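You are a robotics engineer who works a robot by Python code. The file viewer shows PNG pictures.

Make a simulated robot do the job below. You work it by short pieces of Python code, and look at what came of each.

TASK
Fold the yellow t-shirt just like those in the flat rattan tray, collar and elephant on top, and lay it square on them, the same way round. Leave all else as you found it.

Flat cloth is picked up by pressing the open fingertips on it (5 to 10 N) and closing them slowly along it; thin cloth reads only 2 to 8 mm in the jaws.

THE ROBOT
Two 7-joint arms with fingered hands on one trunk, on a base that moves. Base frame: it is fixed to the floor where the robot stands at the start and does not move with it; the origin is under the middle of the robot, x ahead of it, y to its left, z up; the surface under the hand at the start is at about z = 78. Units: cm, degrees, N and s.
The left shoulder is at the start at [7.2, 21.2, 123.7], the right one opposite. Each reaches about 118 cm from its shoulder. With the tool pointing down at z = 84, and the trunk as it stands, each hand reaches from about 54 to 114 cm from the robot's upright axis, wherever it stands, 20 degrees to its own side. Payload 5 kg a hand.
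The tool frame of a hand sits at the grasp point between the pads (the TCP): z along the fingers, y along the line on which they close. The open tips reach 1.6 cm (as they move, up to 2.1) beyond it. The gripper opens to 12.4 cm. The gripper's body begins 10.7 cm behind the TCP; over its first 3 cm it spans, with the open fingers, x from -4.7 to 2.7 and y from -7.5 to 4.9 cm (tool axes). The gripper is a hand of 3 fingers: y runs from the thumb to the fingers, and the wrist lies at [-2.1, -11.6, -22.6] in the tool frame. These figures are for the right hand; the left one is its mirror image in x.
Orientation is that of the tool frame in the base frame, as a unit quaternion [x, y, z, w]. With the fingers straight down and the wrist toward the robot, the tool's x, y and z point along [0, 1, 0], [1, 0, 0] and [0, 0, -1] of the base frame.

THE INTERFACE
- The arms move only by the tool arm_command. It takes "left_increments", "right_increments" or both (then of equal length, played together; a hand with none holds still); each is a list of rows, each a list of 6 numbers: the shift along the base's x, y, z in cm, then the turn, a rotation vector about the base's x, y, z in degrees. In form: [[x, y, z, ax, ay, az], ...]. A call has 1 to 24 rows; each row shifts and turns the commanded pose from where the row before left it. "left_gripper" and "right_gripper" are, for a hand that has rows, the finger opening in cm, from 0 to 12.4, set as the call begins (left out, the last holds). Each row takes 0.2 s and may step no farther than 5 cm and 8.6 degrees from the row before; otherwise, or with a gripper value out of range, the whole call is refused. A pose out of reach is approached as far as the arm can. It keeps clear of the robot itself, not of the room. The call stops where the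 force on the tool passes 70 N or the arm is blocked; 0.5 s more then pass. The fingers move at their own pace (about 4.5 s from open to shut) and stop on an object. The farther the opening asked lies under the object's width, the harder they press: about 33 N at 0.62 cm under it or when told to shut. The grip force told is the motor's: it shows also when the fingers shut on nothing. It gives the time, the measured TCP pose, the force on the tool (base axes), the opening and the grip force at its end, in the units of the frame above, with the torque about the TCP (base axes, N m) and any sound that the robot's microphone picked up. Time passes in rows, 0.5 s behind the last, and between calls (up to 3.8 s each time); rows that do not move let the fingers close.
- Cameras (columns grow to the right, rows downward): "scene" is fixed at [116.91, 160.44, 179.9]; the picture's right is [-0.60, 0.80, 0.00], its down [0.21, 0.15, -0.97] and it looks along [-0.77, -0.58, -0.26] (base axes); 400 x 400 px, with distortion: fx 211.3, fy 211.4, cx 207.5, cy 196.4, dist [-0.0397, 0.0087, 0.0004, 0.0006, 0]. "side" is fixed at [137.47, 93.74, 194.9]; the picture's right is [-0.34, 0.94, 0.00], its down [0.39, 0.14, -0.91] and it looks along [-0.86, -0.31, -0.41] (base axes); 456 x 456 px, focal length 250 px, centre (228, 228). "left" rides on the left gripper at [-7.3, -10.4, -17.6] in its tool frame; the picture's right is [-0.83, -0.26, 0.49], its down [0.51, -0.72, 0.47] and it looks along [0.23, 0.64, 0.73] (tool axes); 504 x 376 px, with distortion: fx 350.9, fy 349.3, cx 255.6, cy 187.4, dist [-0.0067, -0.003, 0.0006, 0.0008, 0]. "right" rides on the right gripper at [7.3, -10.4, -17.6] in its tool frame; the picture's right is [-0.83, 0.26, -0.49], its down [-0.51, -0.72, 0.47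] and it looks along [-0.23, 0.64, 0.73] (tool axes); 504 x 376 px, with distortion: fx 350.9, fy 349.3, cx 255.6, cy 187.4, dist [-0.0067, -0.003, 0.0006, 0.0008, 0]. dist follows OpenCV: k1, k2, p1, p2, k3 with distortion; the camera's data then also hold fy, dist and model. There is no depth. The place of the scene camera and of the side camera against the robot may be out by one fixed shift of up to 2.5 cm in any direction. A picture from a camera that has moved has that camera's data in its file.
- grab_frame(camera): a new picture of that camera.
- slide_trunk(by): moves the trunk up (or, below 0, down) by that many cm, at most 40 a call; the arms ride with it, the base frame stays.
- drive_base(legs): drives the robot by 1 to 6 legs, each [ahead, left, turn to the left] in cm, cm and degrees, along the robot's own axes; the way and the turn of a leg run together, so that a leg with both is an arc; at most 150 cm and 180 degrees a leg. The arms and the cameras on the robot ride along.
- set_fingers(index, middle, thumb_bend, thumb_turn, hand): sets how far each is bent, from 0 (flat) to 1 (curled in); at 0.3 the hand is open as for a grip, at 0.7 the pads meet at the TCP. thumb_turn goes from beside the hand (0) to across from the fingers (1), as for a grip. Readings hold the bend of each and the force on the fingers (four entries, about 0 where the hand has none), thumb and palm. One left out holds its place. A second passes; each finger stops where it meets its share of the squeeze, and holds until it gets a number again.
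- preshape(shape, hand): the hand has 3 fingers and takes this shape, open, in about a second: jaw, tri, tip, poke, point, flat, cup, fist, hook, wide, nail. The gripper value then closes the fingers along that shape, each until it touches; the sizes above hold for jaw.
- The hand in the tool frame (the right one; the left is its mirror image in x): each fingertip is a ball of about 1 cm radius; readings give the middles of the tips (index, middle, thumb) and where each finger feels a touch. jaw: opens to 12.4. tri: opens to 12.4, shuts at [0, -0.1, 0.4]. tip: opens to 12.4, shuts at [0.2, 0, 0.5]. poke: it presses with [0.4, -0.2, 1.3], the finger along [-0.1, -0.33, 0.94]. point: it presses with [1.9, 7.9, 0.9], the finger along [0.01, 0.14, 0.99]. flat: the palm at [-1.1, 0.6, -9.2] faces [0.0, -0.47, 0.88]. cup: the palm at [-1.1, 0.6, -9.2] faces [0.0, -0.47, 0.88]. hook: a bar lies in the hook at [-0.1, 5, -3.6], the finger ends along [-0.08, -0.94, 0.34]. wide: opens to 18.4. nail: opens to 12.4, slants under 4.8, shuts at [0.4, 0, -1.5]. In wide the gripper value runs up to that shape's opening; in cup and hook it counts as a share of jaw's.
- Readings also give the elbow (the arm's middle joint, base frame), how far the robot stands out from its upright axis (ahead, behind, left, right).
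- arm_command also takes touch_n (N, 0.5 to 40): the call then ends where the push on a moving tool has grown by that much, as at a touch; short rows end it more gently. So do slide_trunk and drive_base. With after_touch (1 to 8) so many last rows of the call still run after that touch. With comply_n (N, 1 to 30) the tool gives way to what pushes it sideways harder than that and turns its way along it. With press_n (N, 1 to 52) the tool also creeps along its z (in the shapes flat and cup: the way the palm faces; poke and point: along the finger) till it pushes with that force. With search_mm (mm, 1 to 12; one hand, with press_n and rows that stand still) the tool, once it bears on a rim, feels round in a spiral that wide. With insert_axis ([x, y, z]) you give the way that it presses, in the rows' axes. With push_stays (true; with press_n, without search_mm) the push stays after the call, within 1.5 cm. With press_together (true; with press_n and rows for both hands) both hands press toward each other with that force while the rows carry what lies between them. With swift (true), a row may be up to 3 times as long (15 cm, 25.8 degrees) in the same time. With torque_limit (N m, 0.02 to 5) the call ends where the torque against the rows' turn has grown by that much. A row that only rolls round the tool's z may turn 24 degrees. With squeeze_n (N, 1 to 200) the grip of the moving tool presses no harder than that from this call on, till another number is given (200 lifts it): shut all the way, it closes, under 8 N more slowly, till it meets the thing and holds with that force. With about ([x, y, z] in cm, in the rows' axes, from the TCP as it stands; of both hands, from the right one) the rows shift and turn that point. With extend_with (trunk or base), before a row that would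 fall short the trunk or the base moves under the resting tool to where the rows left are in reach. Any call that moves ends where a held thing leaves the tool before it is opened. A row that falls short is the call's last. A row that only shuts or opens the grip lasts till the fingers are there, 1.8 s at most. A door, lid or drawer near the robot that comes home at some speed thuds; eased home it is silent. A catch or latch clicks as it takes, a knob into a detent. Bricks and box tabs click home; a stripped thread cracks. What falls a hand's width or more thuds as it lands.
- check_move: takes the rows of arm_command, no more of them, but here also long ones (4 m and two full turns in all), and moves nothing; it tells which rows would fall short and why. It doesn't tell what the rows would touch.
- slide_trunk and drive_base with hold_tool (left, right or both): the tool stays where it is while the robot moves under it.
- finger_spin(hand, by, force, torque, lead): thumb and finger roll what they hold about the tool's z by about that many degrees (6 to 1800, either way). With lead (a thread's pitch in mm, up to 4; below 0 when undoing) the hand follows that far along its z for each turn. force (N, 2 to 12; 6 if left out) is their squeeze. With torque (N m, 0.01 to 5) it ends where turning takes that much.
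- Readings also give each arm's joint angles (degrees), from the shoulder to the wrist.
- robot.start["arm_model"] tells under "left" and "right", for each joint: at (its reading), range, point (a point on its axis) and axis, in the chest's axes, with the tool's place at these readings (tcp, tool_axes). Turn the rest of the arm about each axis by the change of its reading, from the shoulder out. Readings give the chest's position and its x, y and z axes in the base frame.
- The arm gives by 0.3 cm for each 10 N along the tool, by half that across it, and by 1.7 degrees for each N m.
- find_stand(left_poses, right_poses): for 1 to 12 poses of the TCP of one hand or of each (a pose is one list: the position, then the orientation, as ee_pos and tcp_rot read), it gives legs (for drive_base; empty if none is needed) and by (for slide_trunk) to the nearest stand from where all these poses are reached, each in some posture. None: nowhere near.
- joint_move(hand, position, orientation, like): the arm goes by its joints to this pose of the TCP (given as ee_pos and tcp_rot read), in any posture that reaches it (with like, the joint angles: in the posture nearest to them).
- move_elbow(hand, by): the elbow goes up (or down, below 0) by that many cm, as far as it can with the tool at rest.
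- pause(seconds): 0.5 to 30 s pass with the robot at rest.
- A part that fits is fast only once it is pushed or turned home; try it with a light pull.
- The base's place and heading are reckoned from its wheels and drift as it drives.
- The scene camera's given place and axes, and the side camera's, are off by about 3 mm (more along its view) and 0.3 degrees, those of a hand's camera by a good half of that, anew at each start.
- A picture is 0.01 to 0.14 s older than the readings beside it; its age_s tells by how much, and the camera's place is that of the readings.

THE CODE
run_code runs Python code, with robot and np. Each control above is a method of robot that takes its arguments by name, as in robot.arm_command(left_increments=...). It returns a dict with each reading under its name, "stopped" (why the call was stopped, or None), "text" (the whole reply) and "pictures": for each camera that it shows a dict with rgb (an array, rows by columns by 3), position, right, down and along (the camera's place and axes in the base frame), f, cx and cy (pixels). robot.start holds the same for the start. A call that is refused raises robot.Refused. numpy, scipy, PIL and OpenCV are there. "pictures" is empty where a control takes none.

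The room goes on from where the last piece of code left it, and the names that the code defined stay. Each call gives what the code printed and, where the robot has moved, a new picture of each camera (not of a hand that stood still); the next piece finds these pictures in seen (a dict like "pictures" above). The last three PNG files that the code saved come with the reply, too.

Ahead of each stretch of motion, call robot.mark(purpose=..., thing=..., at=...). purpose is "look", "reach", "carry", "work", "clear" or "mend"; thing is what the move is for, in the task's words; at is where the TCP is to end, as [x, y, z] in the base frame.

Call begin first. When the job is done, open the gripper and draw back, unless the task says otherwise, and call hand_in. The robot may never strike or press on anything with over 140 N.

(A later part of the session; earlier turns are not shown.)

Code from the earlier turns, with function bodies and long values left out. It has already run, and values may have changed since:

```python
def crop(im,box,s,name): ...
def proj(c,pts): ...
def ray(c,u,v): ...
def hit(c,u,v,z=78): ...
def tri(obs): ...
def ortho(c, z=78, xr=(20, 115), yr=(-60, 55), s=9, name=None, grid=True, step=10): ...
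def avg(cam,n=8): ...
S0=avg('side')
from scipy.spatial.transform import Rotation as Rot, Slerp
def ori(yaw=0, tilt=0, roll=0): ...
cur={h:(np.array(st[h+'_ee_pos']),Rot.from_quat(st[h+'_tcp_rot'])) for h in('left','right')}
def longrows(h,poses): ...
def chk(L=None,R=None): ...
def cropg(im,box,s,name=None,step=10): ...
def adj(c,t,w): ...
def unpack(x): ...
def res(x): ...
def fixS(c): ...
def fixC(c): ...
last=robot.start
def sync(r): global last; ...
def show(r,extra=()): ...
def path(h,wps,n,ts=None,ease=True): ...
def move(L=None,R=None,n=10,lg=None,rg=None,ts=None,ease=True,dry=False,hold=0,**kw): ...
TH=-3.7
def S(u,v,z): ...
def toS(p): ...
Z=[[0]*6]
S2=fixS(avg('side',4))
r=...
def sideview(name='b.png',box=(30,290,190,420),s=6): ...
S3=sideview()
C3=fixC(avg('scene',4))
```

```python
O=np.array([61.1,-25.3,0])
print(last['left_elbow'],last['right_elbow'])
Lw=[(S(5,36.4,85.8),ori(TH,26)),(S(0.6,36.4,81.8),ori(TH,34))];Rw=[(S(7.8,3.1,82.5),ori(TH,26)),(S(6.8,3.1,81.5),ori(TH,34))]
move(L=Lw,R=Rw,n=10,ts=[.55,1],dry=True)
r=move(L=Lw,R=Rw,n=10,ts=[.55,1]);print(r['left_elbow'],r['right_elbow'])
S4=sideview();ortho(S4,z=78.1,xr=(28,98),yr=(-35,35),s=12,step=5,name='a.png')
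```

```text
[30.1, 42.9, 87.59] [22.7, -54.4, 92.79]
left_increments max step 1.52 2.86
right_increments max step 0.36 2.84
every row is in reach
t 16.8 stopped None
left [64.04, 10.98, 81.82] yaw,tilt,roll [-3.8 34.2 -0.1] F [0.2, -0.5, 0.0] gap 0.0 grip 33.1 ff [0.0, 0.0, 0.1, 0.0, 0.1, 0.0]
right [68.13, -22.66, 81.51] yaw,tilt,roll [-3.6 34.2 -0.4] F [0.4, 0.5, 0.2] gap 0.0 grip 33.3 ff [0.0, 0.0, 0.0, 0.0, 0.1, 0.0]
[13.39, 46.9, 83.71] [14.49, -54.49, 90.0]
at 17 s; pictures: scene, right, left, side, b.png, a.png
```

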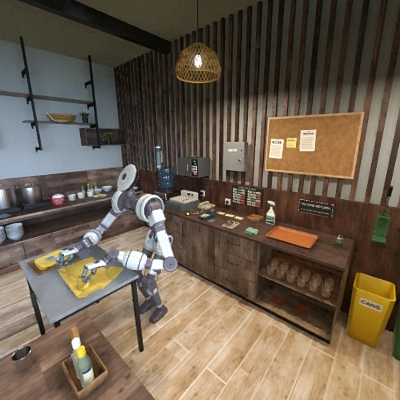

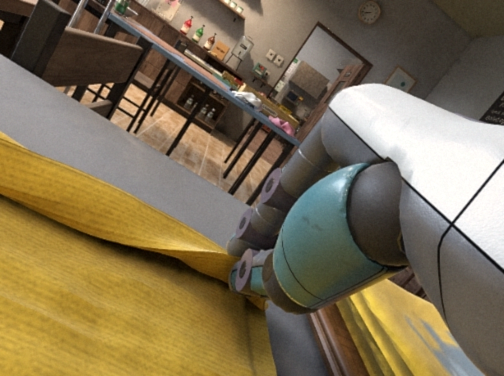

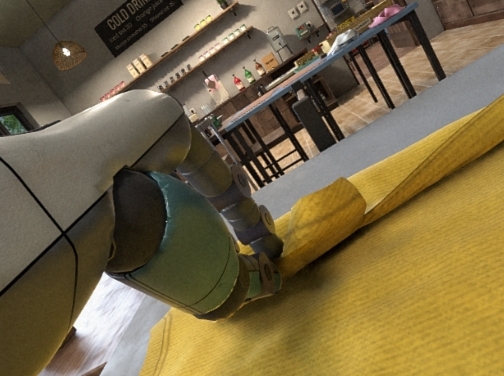

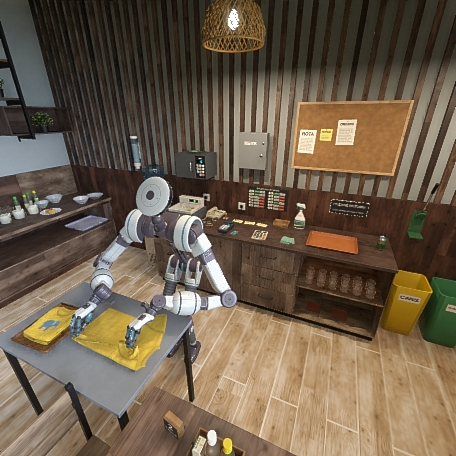

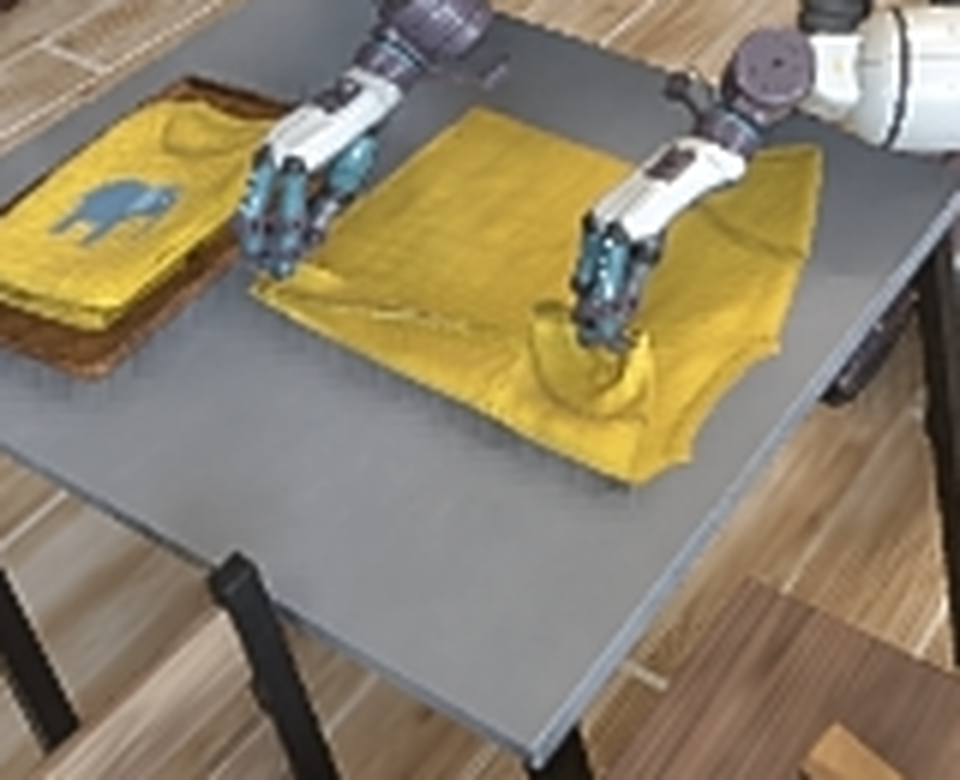

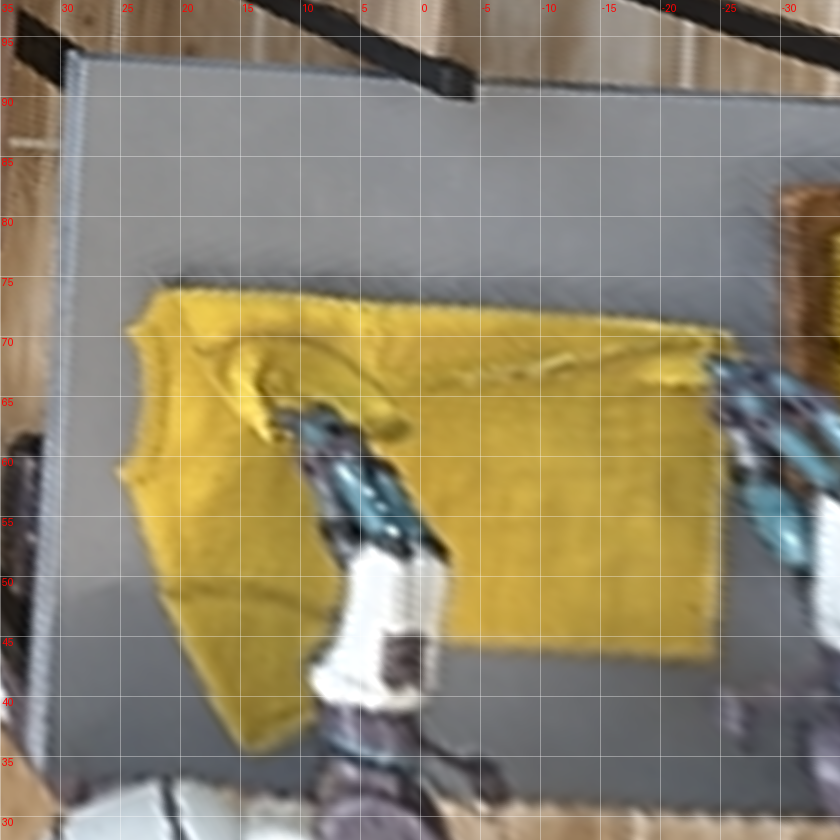

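```python
robot.mark(purpose='clear',thing='yellow t-shirt: let go of the far flap',at=list(S(-2,36.4,82.4)))
r=move(L=[(S(-1.8,36.4,82.4),ori(TH,30))],R=[(S(4.6,3.1,82.0),ori(TH,30))],n=8,lg=3.8,rg=3.8)
S5=sideview();ortho(S5,z=78.1,xr=(28,98),yr=(-35,35),s=12,step=5,name='a.png')
```

```text
t 19.1 stopped None
left [61.69, 11.11, 82.34] yaw,tilt,roll [-3.8 29.8 -0.3] F [-0.1, -0.1, 0.1] gap 4.02 grip 0.0 ff [0.0, 0.0, 0.1, 0.0, 0.0, 0.1]
right [65.86, -22.51, 81.94] yaw,tilt,roll [-3.9 29.8  0. ] F [0.3, 0.2, 0.2] gap 3.78 grip 0.0 ff [0.0, 0.1, 0.1, 0.1, 0.1, 0.0]
at 19 s; pictures: scene, right, left, side, b.png, a.png
```

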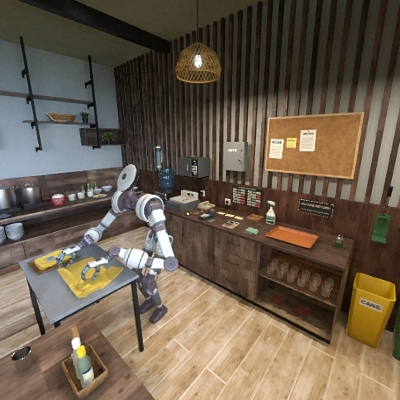

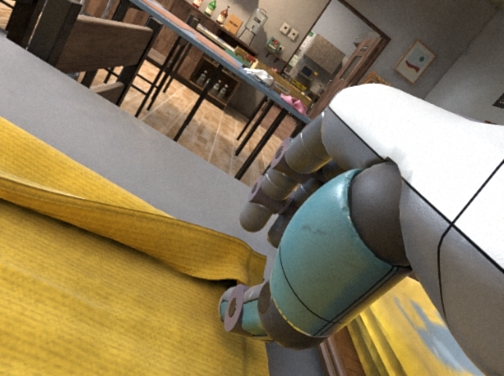

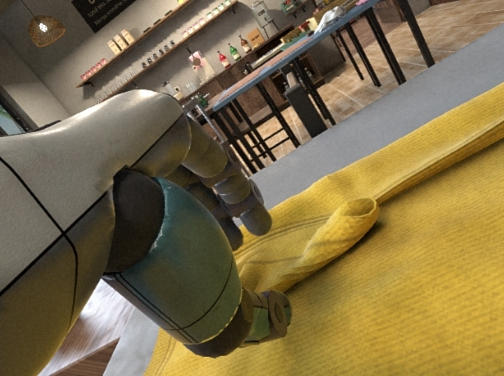

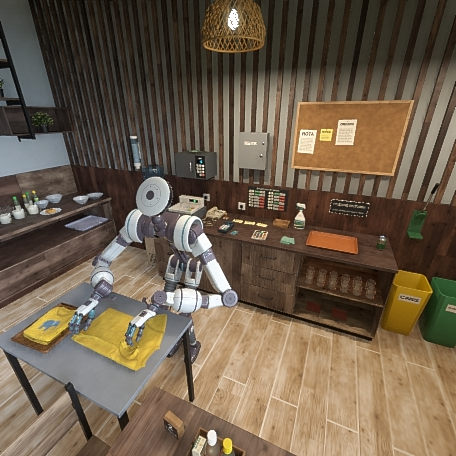

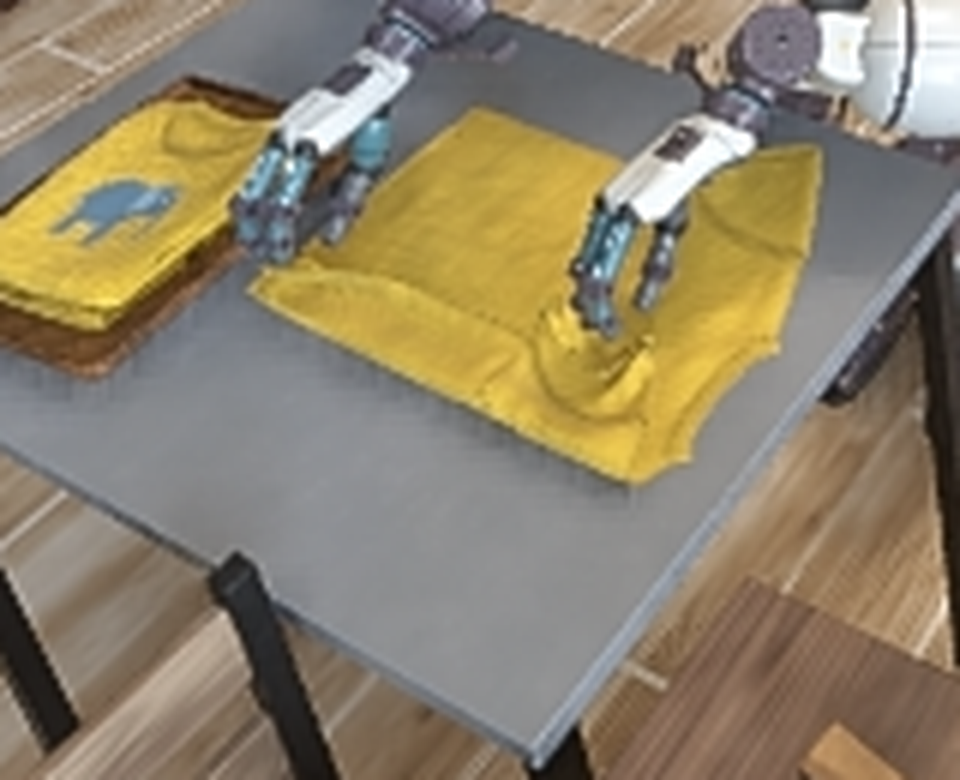

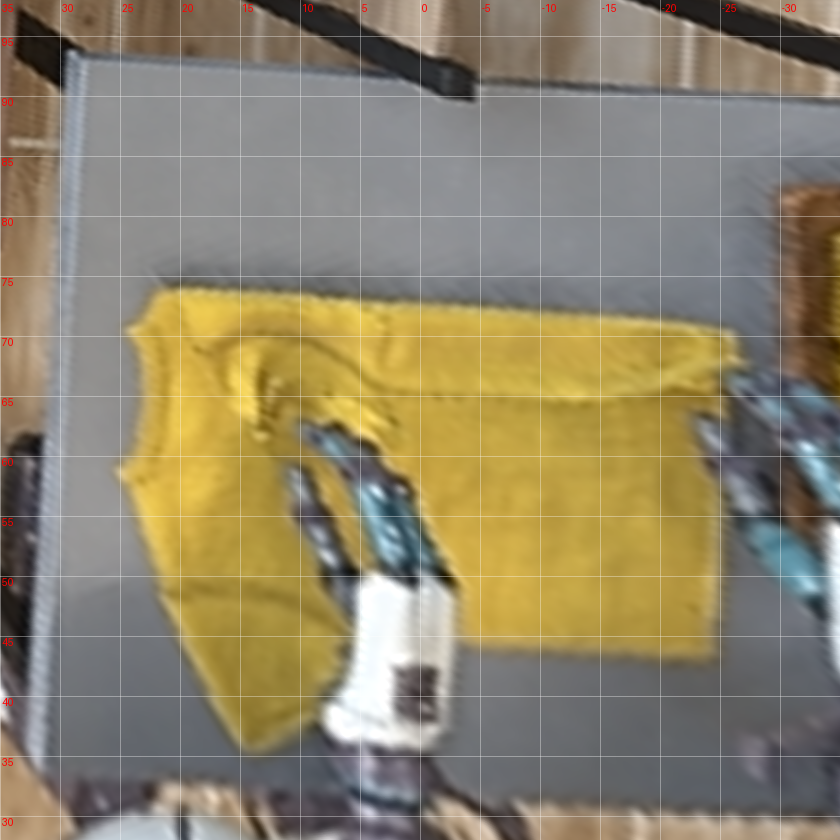

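```python
L5=avg('left',4);R5=avg('right',4)
cropg(L5['rgb'],(140,150,440,376),4,'a.png',step=20);cropg(R5['rgb'],(60,150,340,376),4,'b.png',step=20)
cropg(S5['rgb'],(60,315,160,380),11,'c.png')
def tips(h,r=None):
    r=r or last;return np.array(r[h+'_ee_pos'])+Rot.from_quat(r[h+'_tcp_rot']).apply(r[h+'_fingertips'])
print(tips('left'),tips('right'),last['left_elbow'])
```

```text
[[64.28 10.   83.23]
 [64.52 12.4  83.34]
 [59.16 11.2  80.52]] [[ 68.69 -21.93  82.88]
 [ 68.48 -24.13  82.88]
 [ 63.46 -22.36  80.08]] [13.4, 47.59, 84.1]
at 19 s; pictures: a.png, b.png, c.png
```

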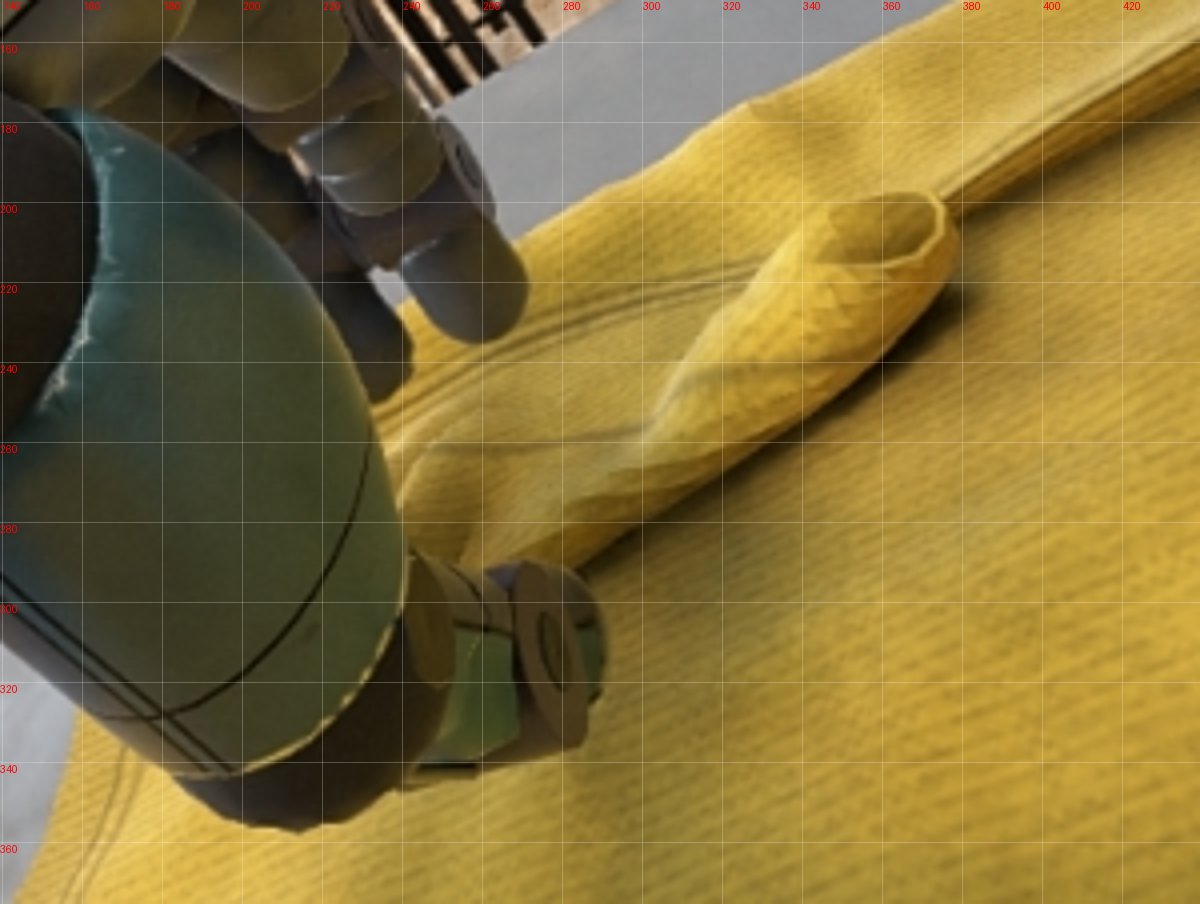

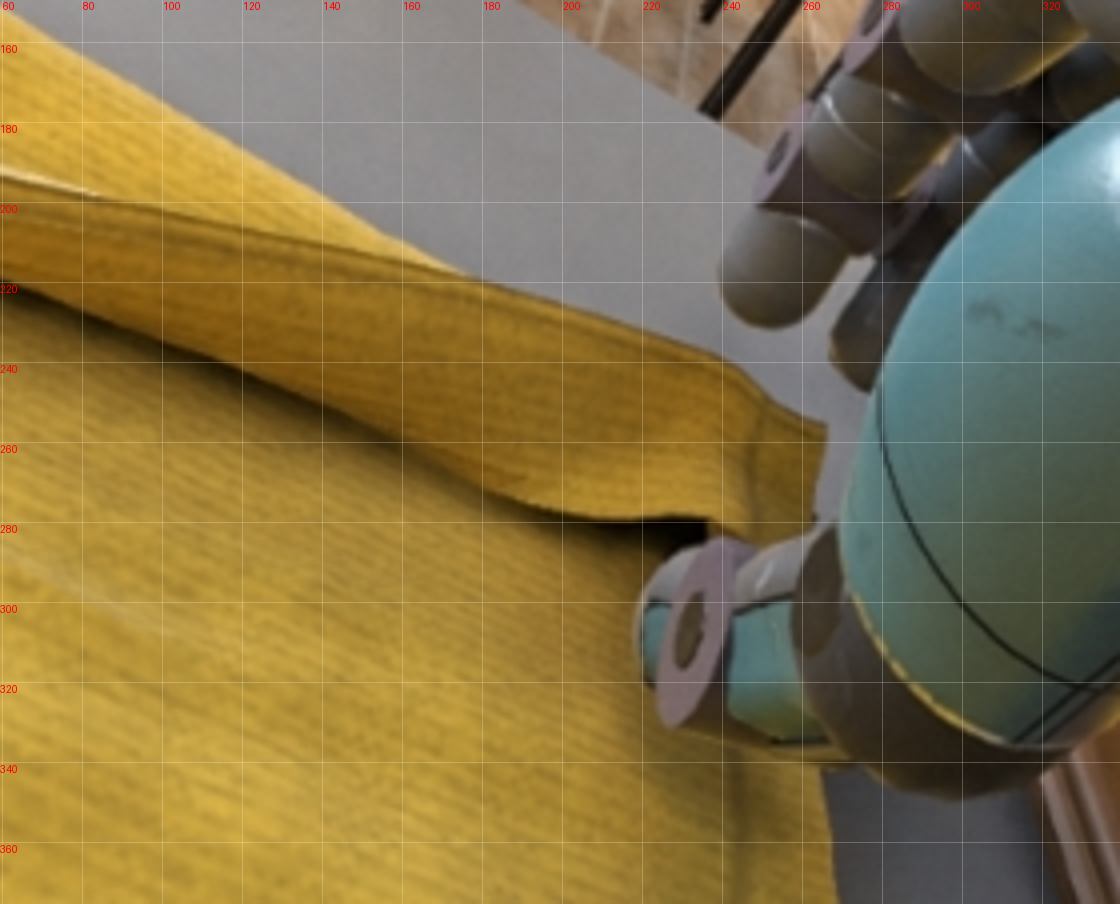

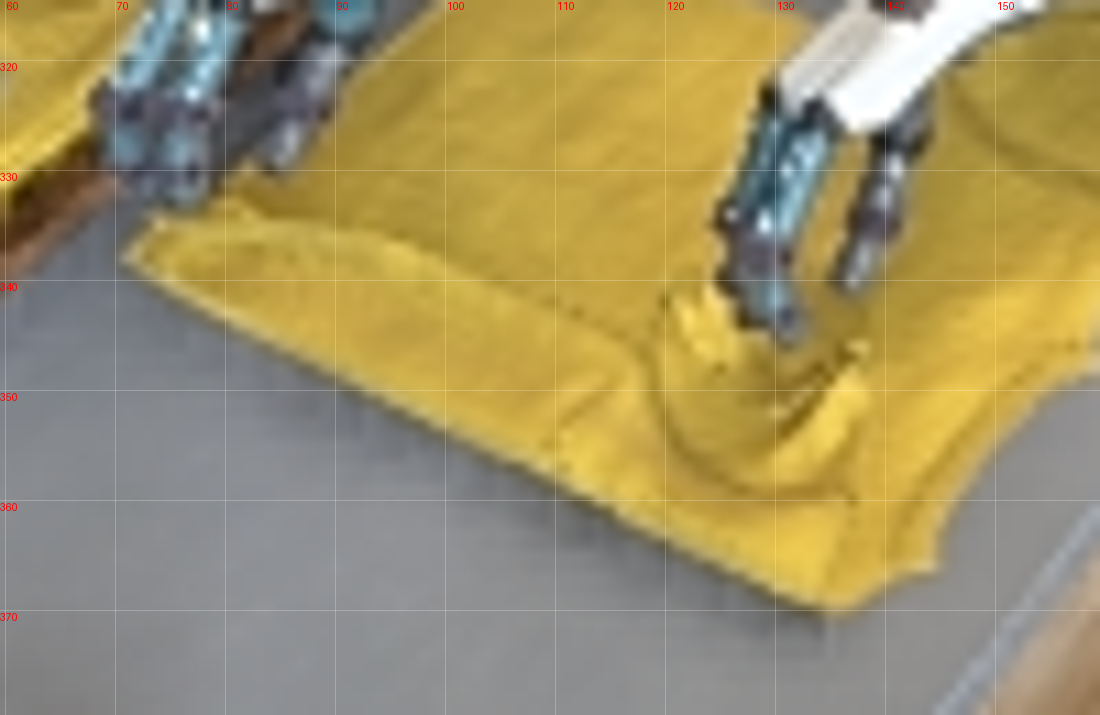

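```python
C5=fixC(avg('scene',6));cropg(C5['rgb'],(45,255,110,305),16,'c.png')
for nm,o in {'tip':[(L5,248,254),(S5,130.5,355)],'curl':[(L5,362,205),(S5,121,341)],'hemcorner':[(R5,266,256),(S5,74,333.5)],'hemedge':[(R5,60,197),(S5,93,336)]}.items():
    p,e=tri(o);print(nm,p,toS(p),e)
for uv in [(248,254),(303,256),(345,205),(375,205),(290,290),(340,250),(300,222),(326,175)]:
    print('L',uv,[toS(hit(L5,*uv,z))[:2] for z in(78.3,79,80,81)])
for uv in [(266,256),(242,240),(170,218),(60,197),(60,220),(200,279)]:
    print('R',uv,[toS(hit(R5,*uv,z))[:2] for z in(78.3,79,80,81)])
ortho(L5,z=79.3,xr=(55,80),yr=(-5,25),s=30,step=2,name='a.png');ortho(S5,z=79.3,xr=(55,80),yr=(-5,25),s=30,step=2,name='b.png')
```

```text
tip [68.42 13.8  79.2 ] [ 4.78 39.49 79.2 ] [array([-2.3,  3.9]), array([-0.7, -0.1])]
curl [63.74  4.01 80.56] [ 0.74 29.42 80.56] [array([-1.4,  2.9]), array([-0.3, -0.2])]
hemcorner [ 69.02 -24.2   80.85] [ 7.83  1.61 80.85] [array([-0.3,  0.1]), array([-0., -0.])]
hemedge [ 66.29 -11.8   80.54] [ 4.31 13.81 80.54] [array([20. , -3.1]), array([1.8, 0.4])]
L (248, 254) [array([ 6.87, 39.96]), array([ 5.56, 39.43]), array([ 3.69, 38.67]), array([ 1.82, 37.91])]
L (303, 256) [array([ 2.44, 34.83]), array([ 1.35, 34.55]), array([-0.21, 34.15]), array([-1.76, 33.76])]
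L (345, 205) [array([ 6.19, 30.42]), array([ 4.91, 30.36]), array([ 3.09, 30.27]), array([ 1.27, 30.19])]
L (375, 205) [array([ 3.99, 28.46]), array([ 2.82, 28.5 ]), array([ 1.15, 28.55]), array([-0.51, 28.6 ])]
L (290, 290) [array([-0.49, 36.21]), array([-1.43, 35.86]), array([-2.78, 35.37]), array([-4.14, 34.87])]
L (340, 250) [array([ 0.96, 32.08]), array([-0.06, 31.93]), array([-1.51, 31.73]), array([-2.96, 31.53])]
L (300, 222) [array([ 7.4 , 34.52]), array([ 6.06, 34.26]), array([ 4.15, 33.88]), array([ 2.24, 33.5 ])]
L (326, 175) [array([13.53, 30.78]), array([11.89, 30.7 ]), array([ 9.55, 30.59]), array([ 7.21, 30.48])]
R (266, 256) [array([12.63, -0.44]), array([11.32,  0.11]), array([9.45, 0.91]), array([7.58, 1.71])]
R (242, 240) [array([13.05,  2.06]), array([11.72,  2.49]), array([9.82, 3.11]), array([7.92, 3.72])]
R (170, 218) [array([10.47,  8.51]), array([9.28, 8.61]), array([7.56, 8.76]), array([5.85, 8.91])]
R (60, 197) [array([ 6.39, 15.12]), array([ 5.4 , 14.89]), array([ 3.98, 14.56]), array([ 2.57, 14.22])]
R (60, 220) [array([ 4.47, 14.13]), array([ 3.57, 13.95]), array([ 2.29, 13.69]), array([ 1.02, 13.43])]
R (200, 279) [array([5.51, 5.17]), array([4.56, 5.44]), array([3.21, 5.83]), array([1.85, 6.22])]
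at 19 s; pictures: c.png, a.png, b.png
```

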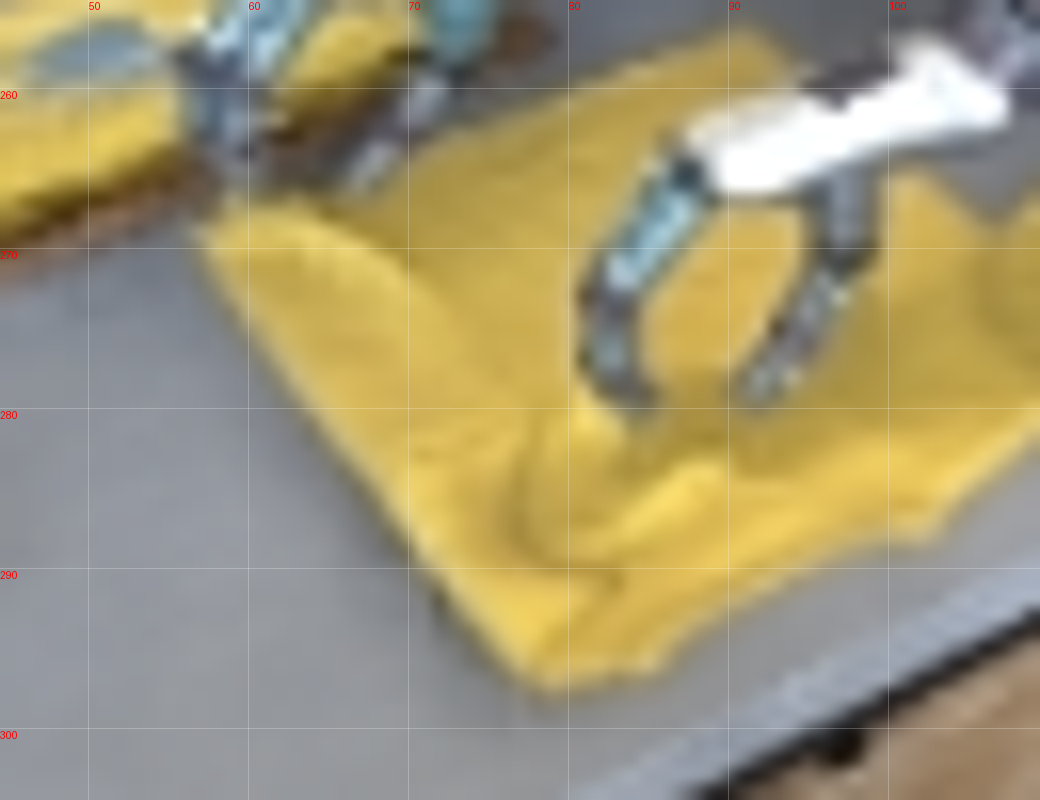

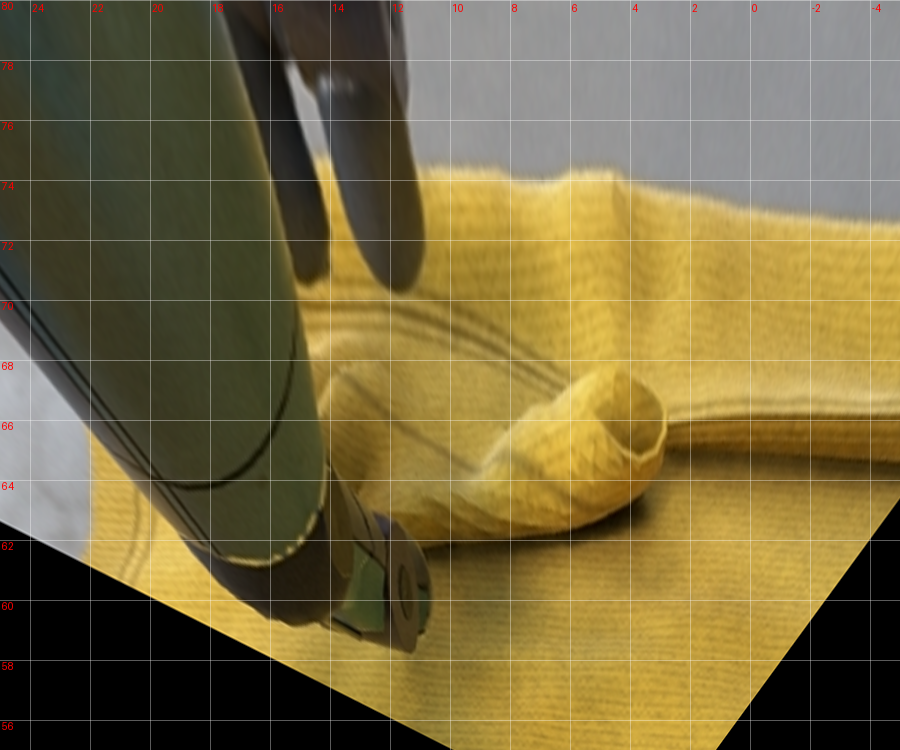

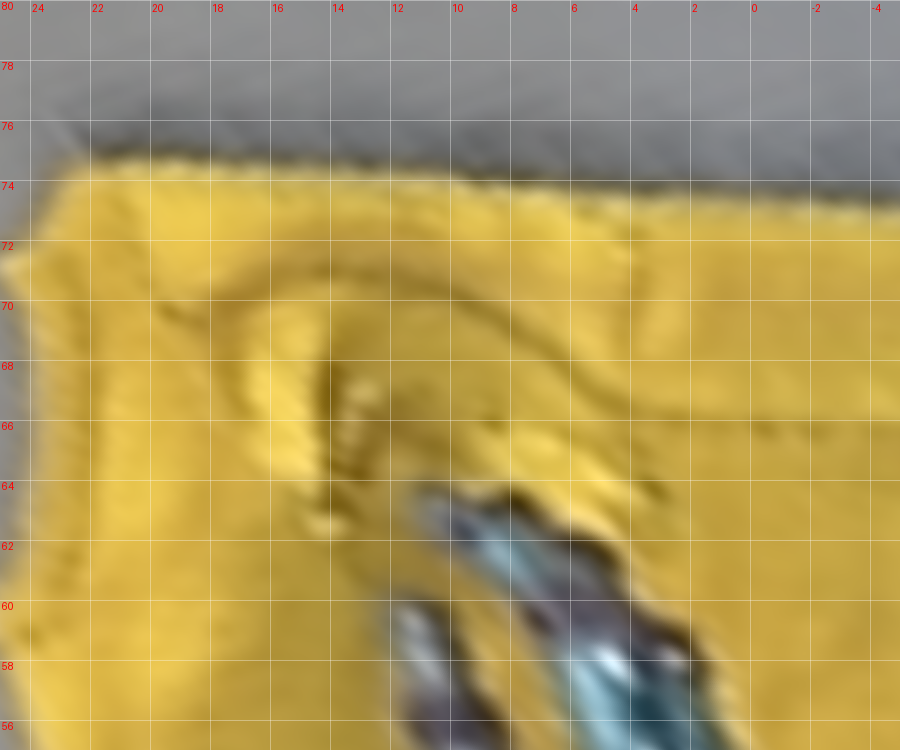

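```python
def viaF(h,p,R,k=None):
    ft=np.array(last[h+'_fingertips']); f=ft[:2].mean(0) if k is None else ft[k]
    return (np.array(p)-R.apply(f),R)
robot.mark(purpose='work',thing='yellow t-shirt: smooth the far sleeve and hem corner flat',at=list(S(-10,38,81)))
Lw=[viaF('left',S(3.2,37.6,82.8),ori(TH,0)),viaF('left',S(4.4,38,79.9),ori(TH,-14)),viaF('left',S(-2,38,79.75),ori(TH,-14))]
Rw=[viaF('right',S(10.2,3.4,82.8),ori(TH,0)),viaF('right',S(10.2,3.4,80.7),ori(TH,-14)),viaF('right',S(5,3.4,80.2),ori(TH,-14))]
move(L=Lw,R=Rw,n=18,ts=[.38,.62,1],dry=True)
r=move(L=Lw,R=Rw,n=18,ts=[.38,.62,1]);print(r['left_elbow'],r['right_elbow'])
S6=sideview();ortho(S6,z=78.1,xr=(28,98),yr=(-35,35),s=12,step=5,name='a.png')
```

```text
left_increments max step 1.16 5.35
right_increments max step 0.95 5.36
every row is in reach
t 23.1 stopped None
left [58.93, 12.67, 80.98] yaw,tilt,roll [ -3.7 -13.7   0.2] F [0.1, -0.4, 0.3] gap 4.02 grip 0.1 ff [0.1, 0.1, 0.0, 0.0, 0.1, 0.0]
right [63.65, -21.77, 81.41] yaw,tilt,roll [ -3.7 -13.6   0.3] F [0.1, 0.0, -0.3] gap 3.78 grip 0.0 ff [0.0, 0.0, 0.0, 0.1, 0.1, 0.0]
[26.31, 44.7, 86.51] [26.8, -52.91, 93.58]
at 23 s; pictures: scene, right, left, side, b.png, a.png
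```

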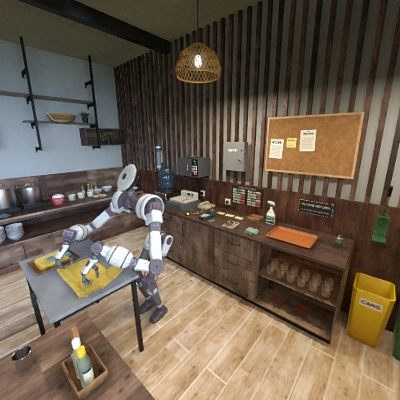

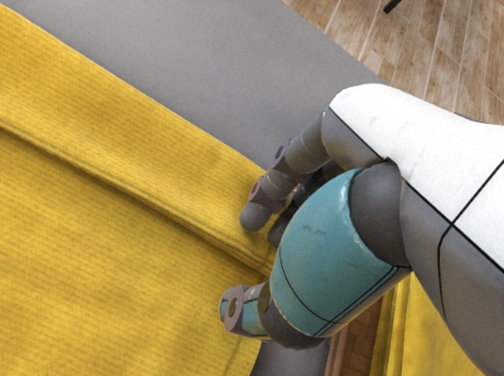

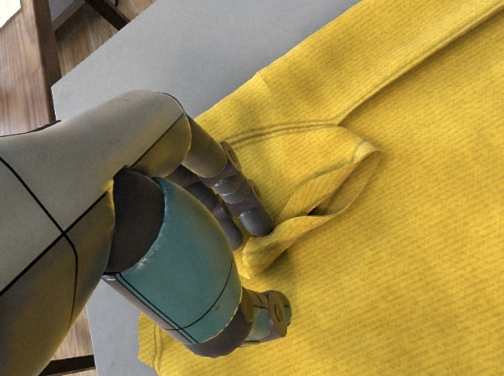

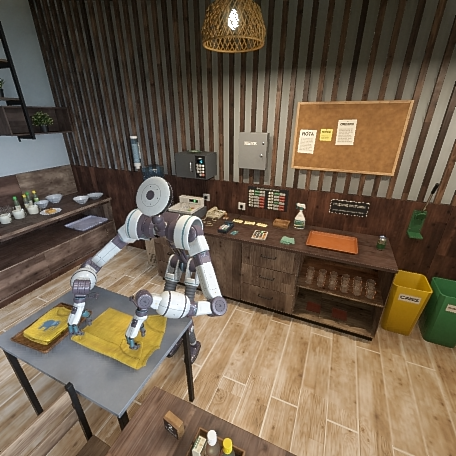

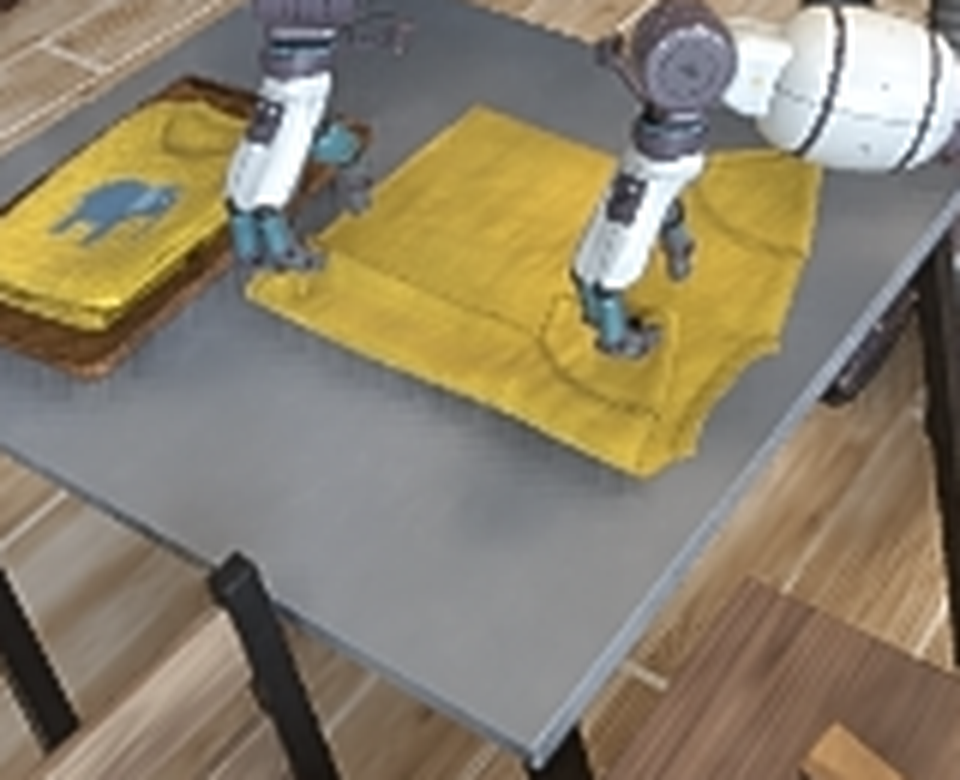

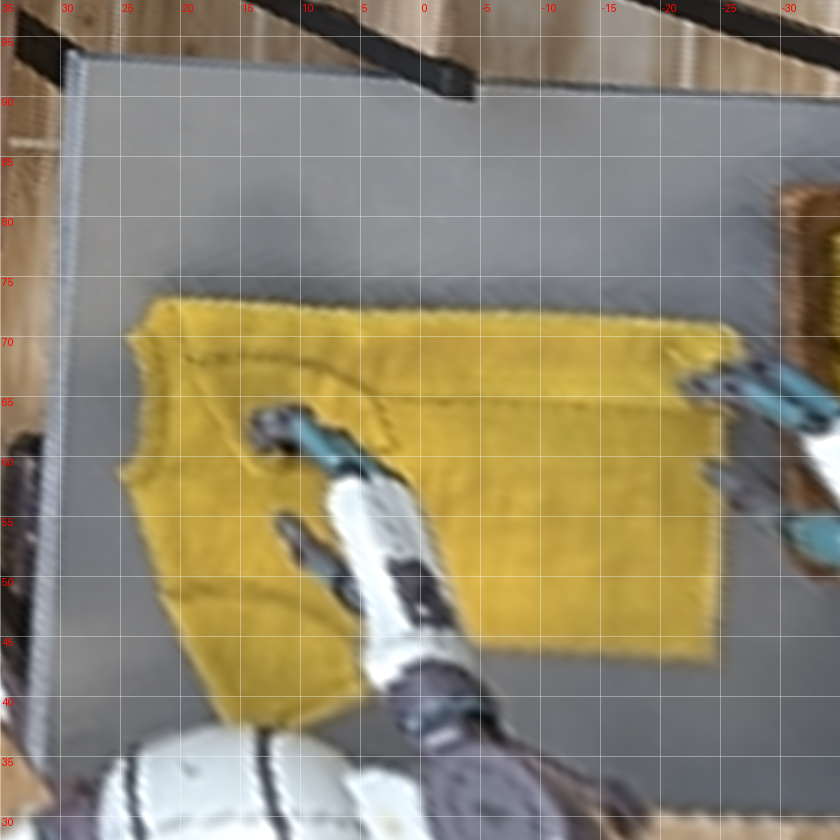

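```python
L6=avg('left',4);R6=avg('right',4)
cropg(L6['rgb'],(180,90,420,340),4,'a.png',step=20)
ortho(L6,z=78.8,xr=(50,78),yr=(-8,28),s=28,step=2,name='b.png');ortho(R6,z=78.5,xr=(52,78),yr=(-34,-2),s=28,step=2,name='c.png')
print(tips('left'))
```

```text
[[61.41 11.57 79.79]
 [61.7  13.97 79.83]
 [55.9  12.86 81.43]]
at 23 s; pictures: a.png, b.png, c.png
```

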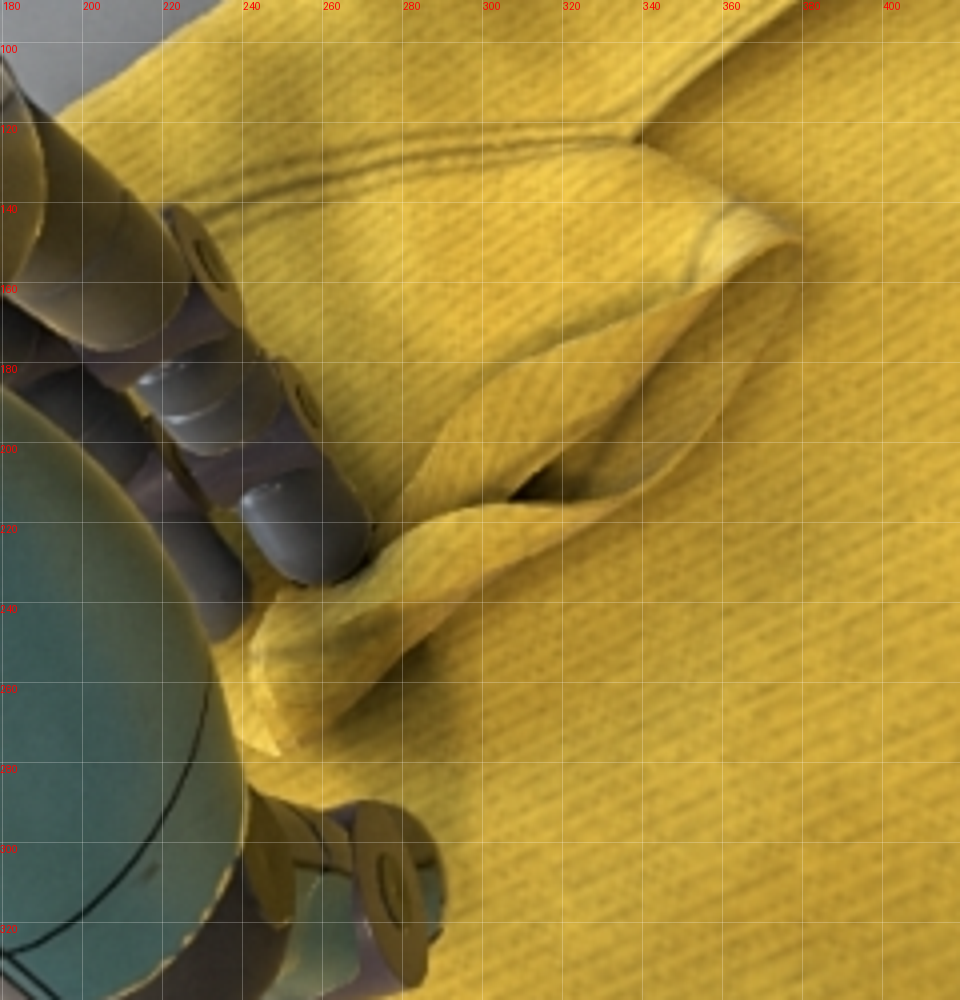

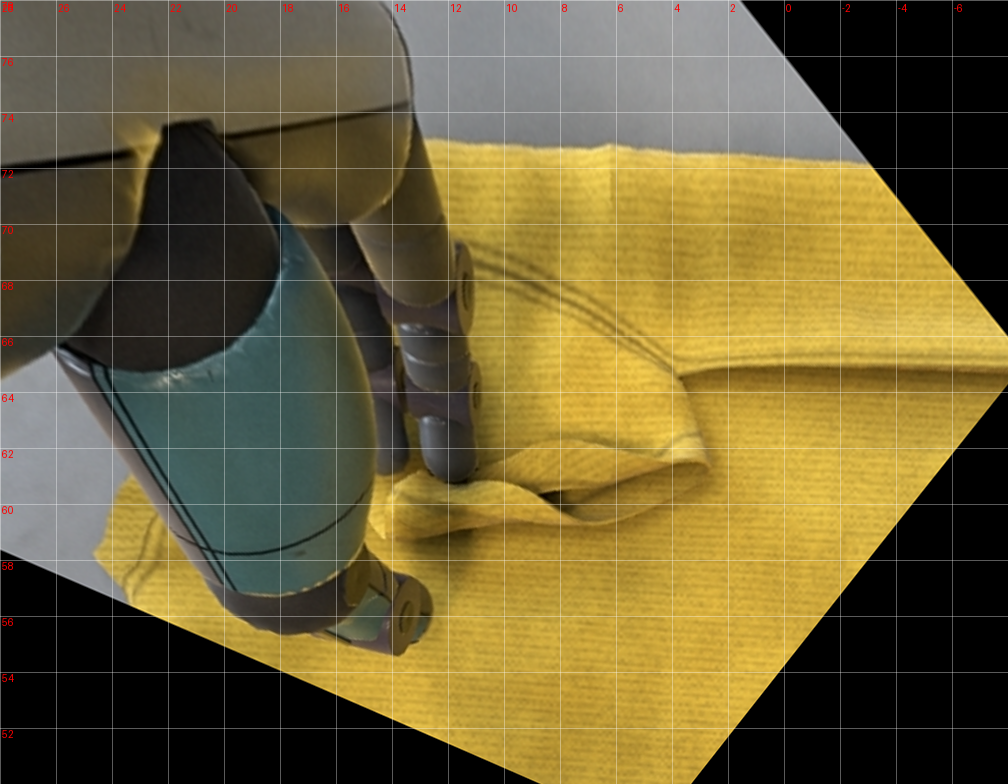

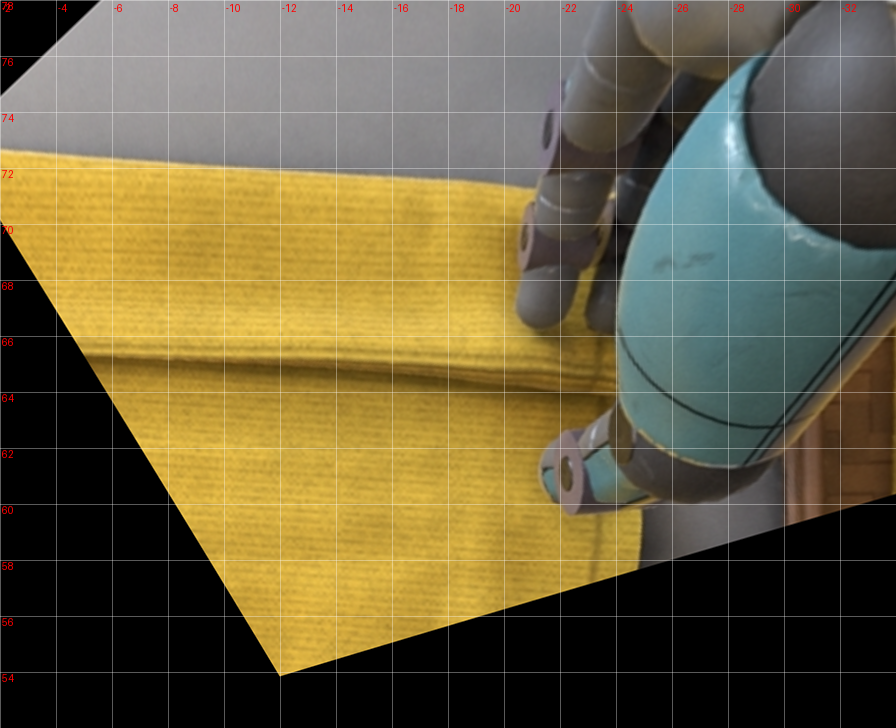

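```python
Lw=[viaF('left',S(-3.6,38,80.3),ori(TH,-14)),viaF('left',S(-7.5,38,80.6),ori(TH,-12)),viaF('left',S(-9,38,82.5),ori(TH,-10))]
Rw=[viaF('right',S(3.6,3.4,80.9),ori(TH,-14)),viaF('right',S(0,3.4,82),ori(TH,-12)),viaF('right',S(-2,3.4,83),ori(TH,-10))]
r=move(L=Lw,R=Rw,n=8,ts=[.3,.75,1]);print(r['left_elbow'],r['right_elbow'])
S7=sideview();ortho(S7,z=78.1,xr=(28,98),yr=(-35,35),s=12,step=5,name='a.png')
def P7(p,R):return [*map(float,p),*map(float,R.as_quat())]
print(robot.find_stand(left_poses=[P7(S(-25,37.5,79.7),ori(TH)),P7(S(2,37.5,82),ori(TH,-15))],right_poses=[P7(S(-15.5,2.8,79.4),ori(TH)),P7(S(-7,2.8,81),ori(TH,-15))]))
```

```text
t 25.2 stopped None
left [51.86, 13.13, 83.43] yaw,tilt,roll [ -3.6 -10.4  -0.2] F [-0.1, -0.1, 0.0] gap 4.02 grip 0.0 ff [0.0, 0.1, 0.0, 0.0, 0.0, 0.1]
right [56.7, -21.23, 84.09] yaw,tilt,roll [ -3.7 -10.3  -0.3] F [0.2, 0.0, -0.1] gap 3.78 grip 0.0 ff [0.0, 0.1, 0.1, 0.0, 0.0, 0.0]
[22.01, 47.19, 86.2] [23.1, -55.8, 94.61]
{'stopped': None, 'text': 'legs: []\nby: 10.0', 'legs': [], 'by': 10.0, 'pictures': {}}
at 25 s; pictures: scene, right, left, side, b.png, a.png
```

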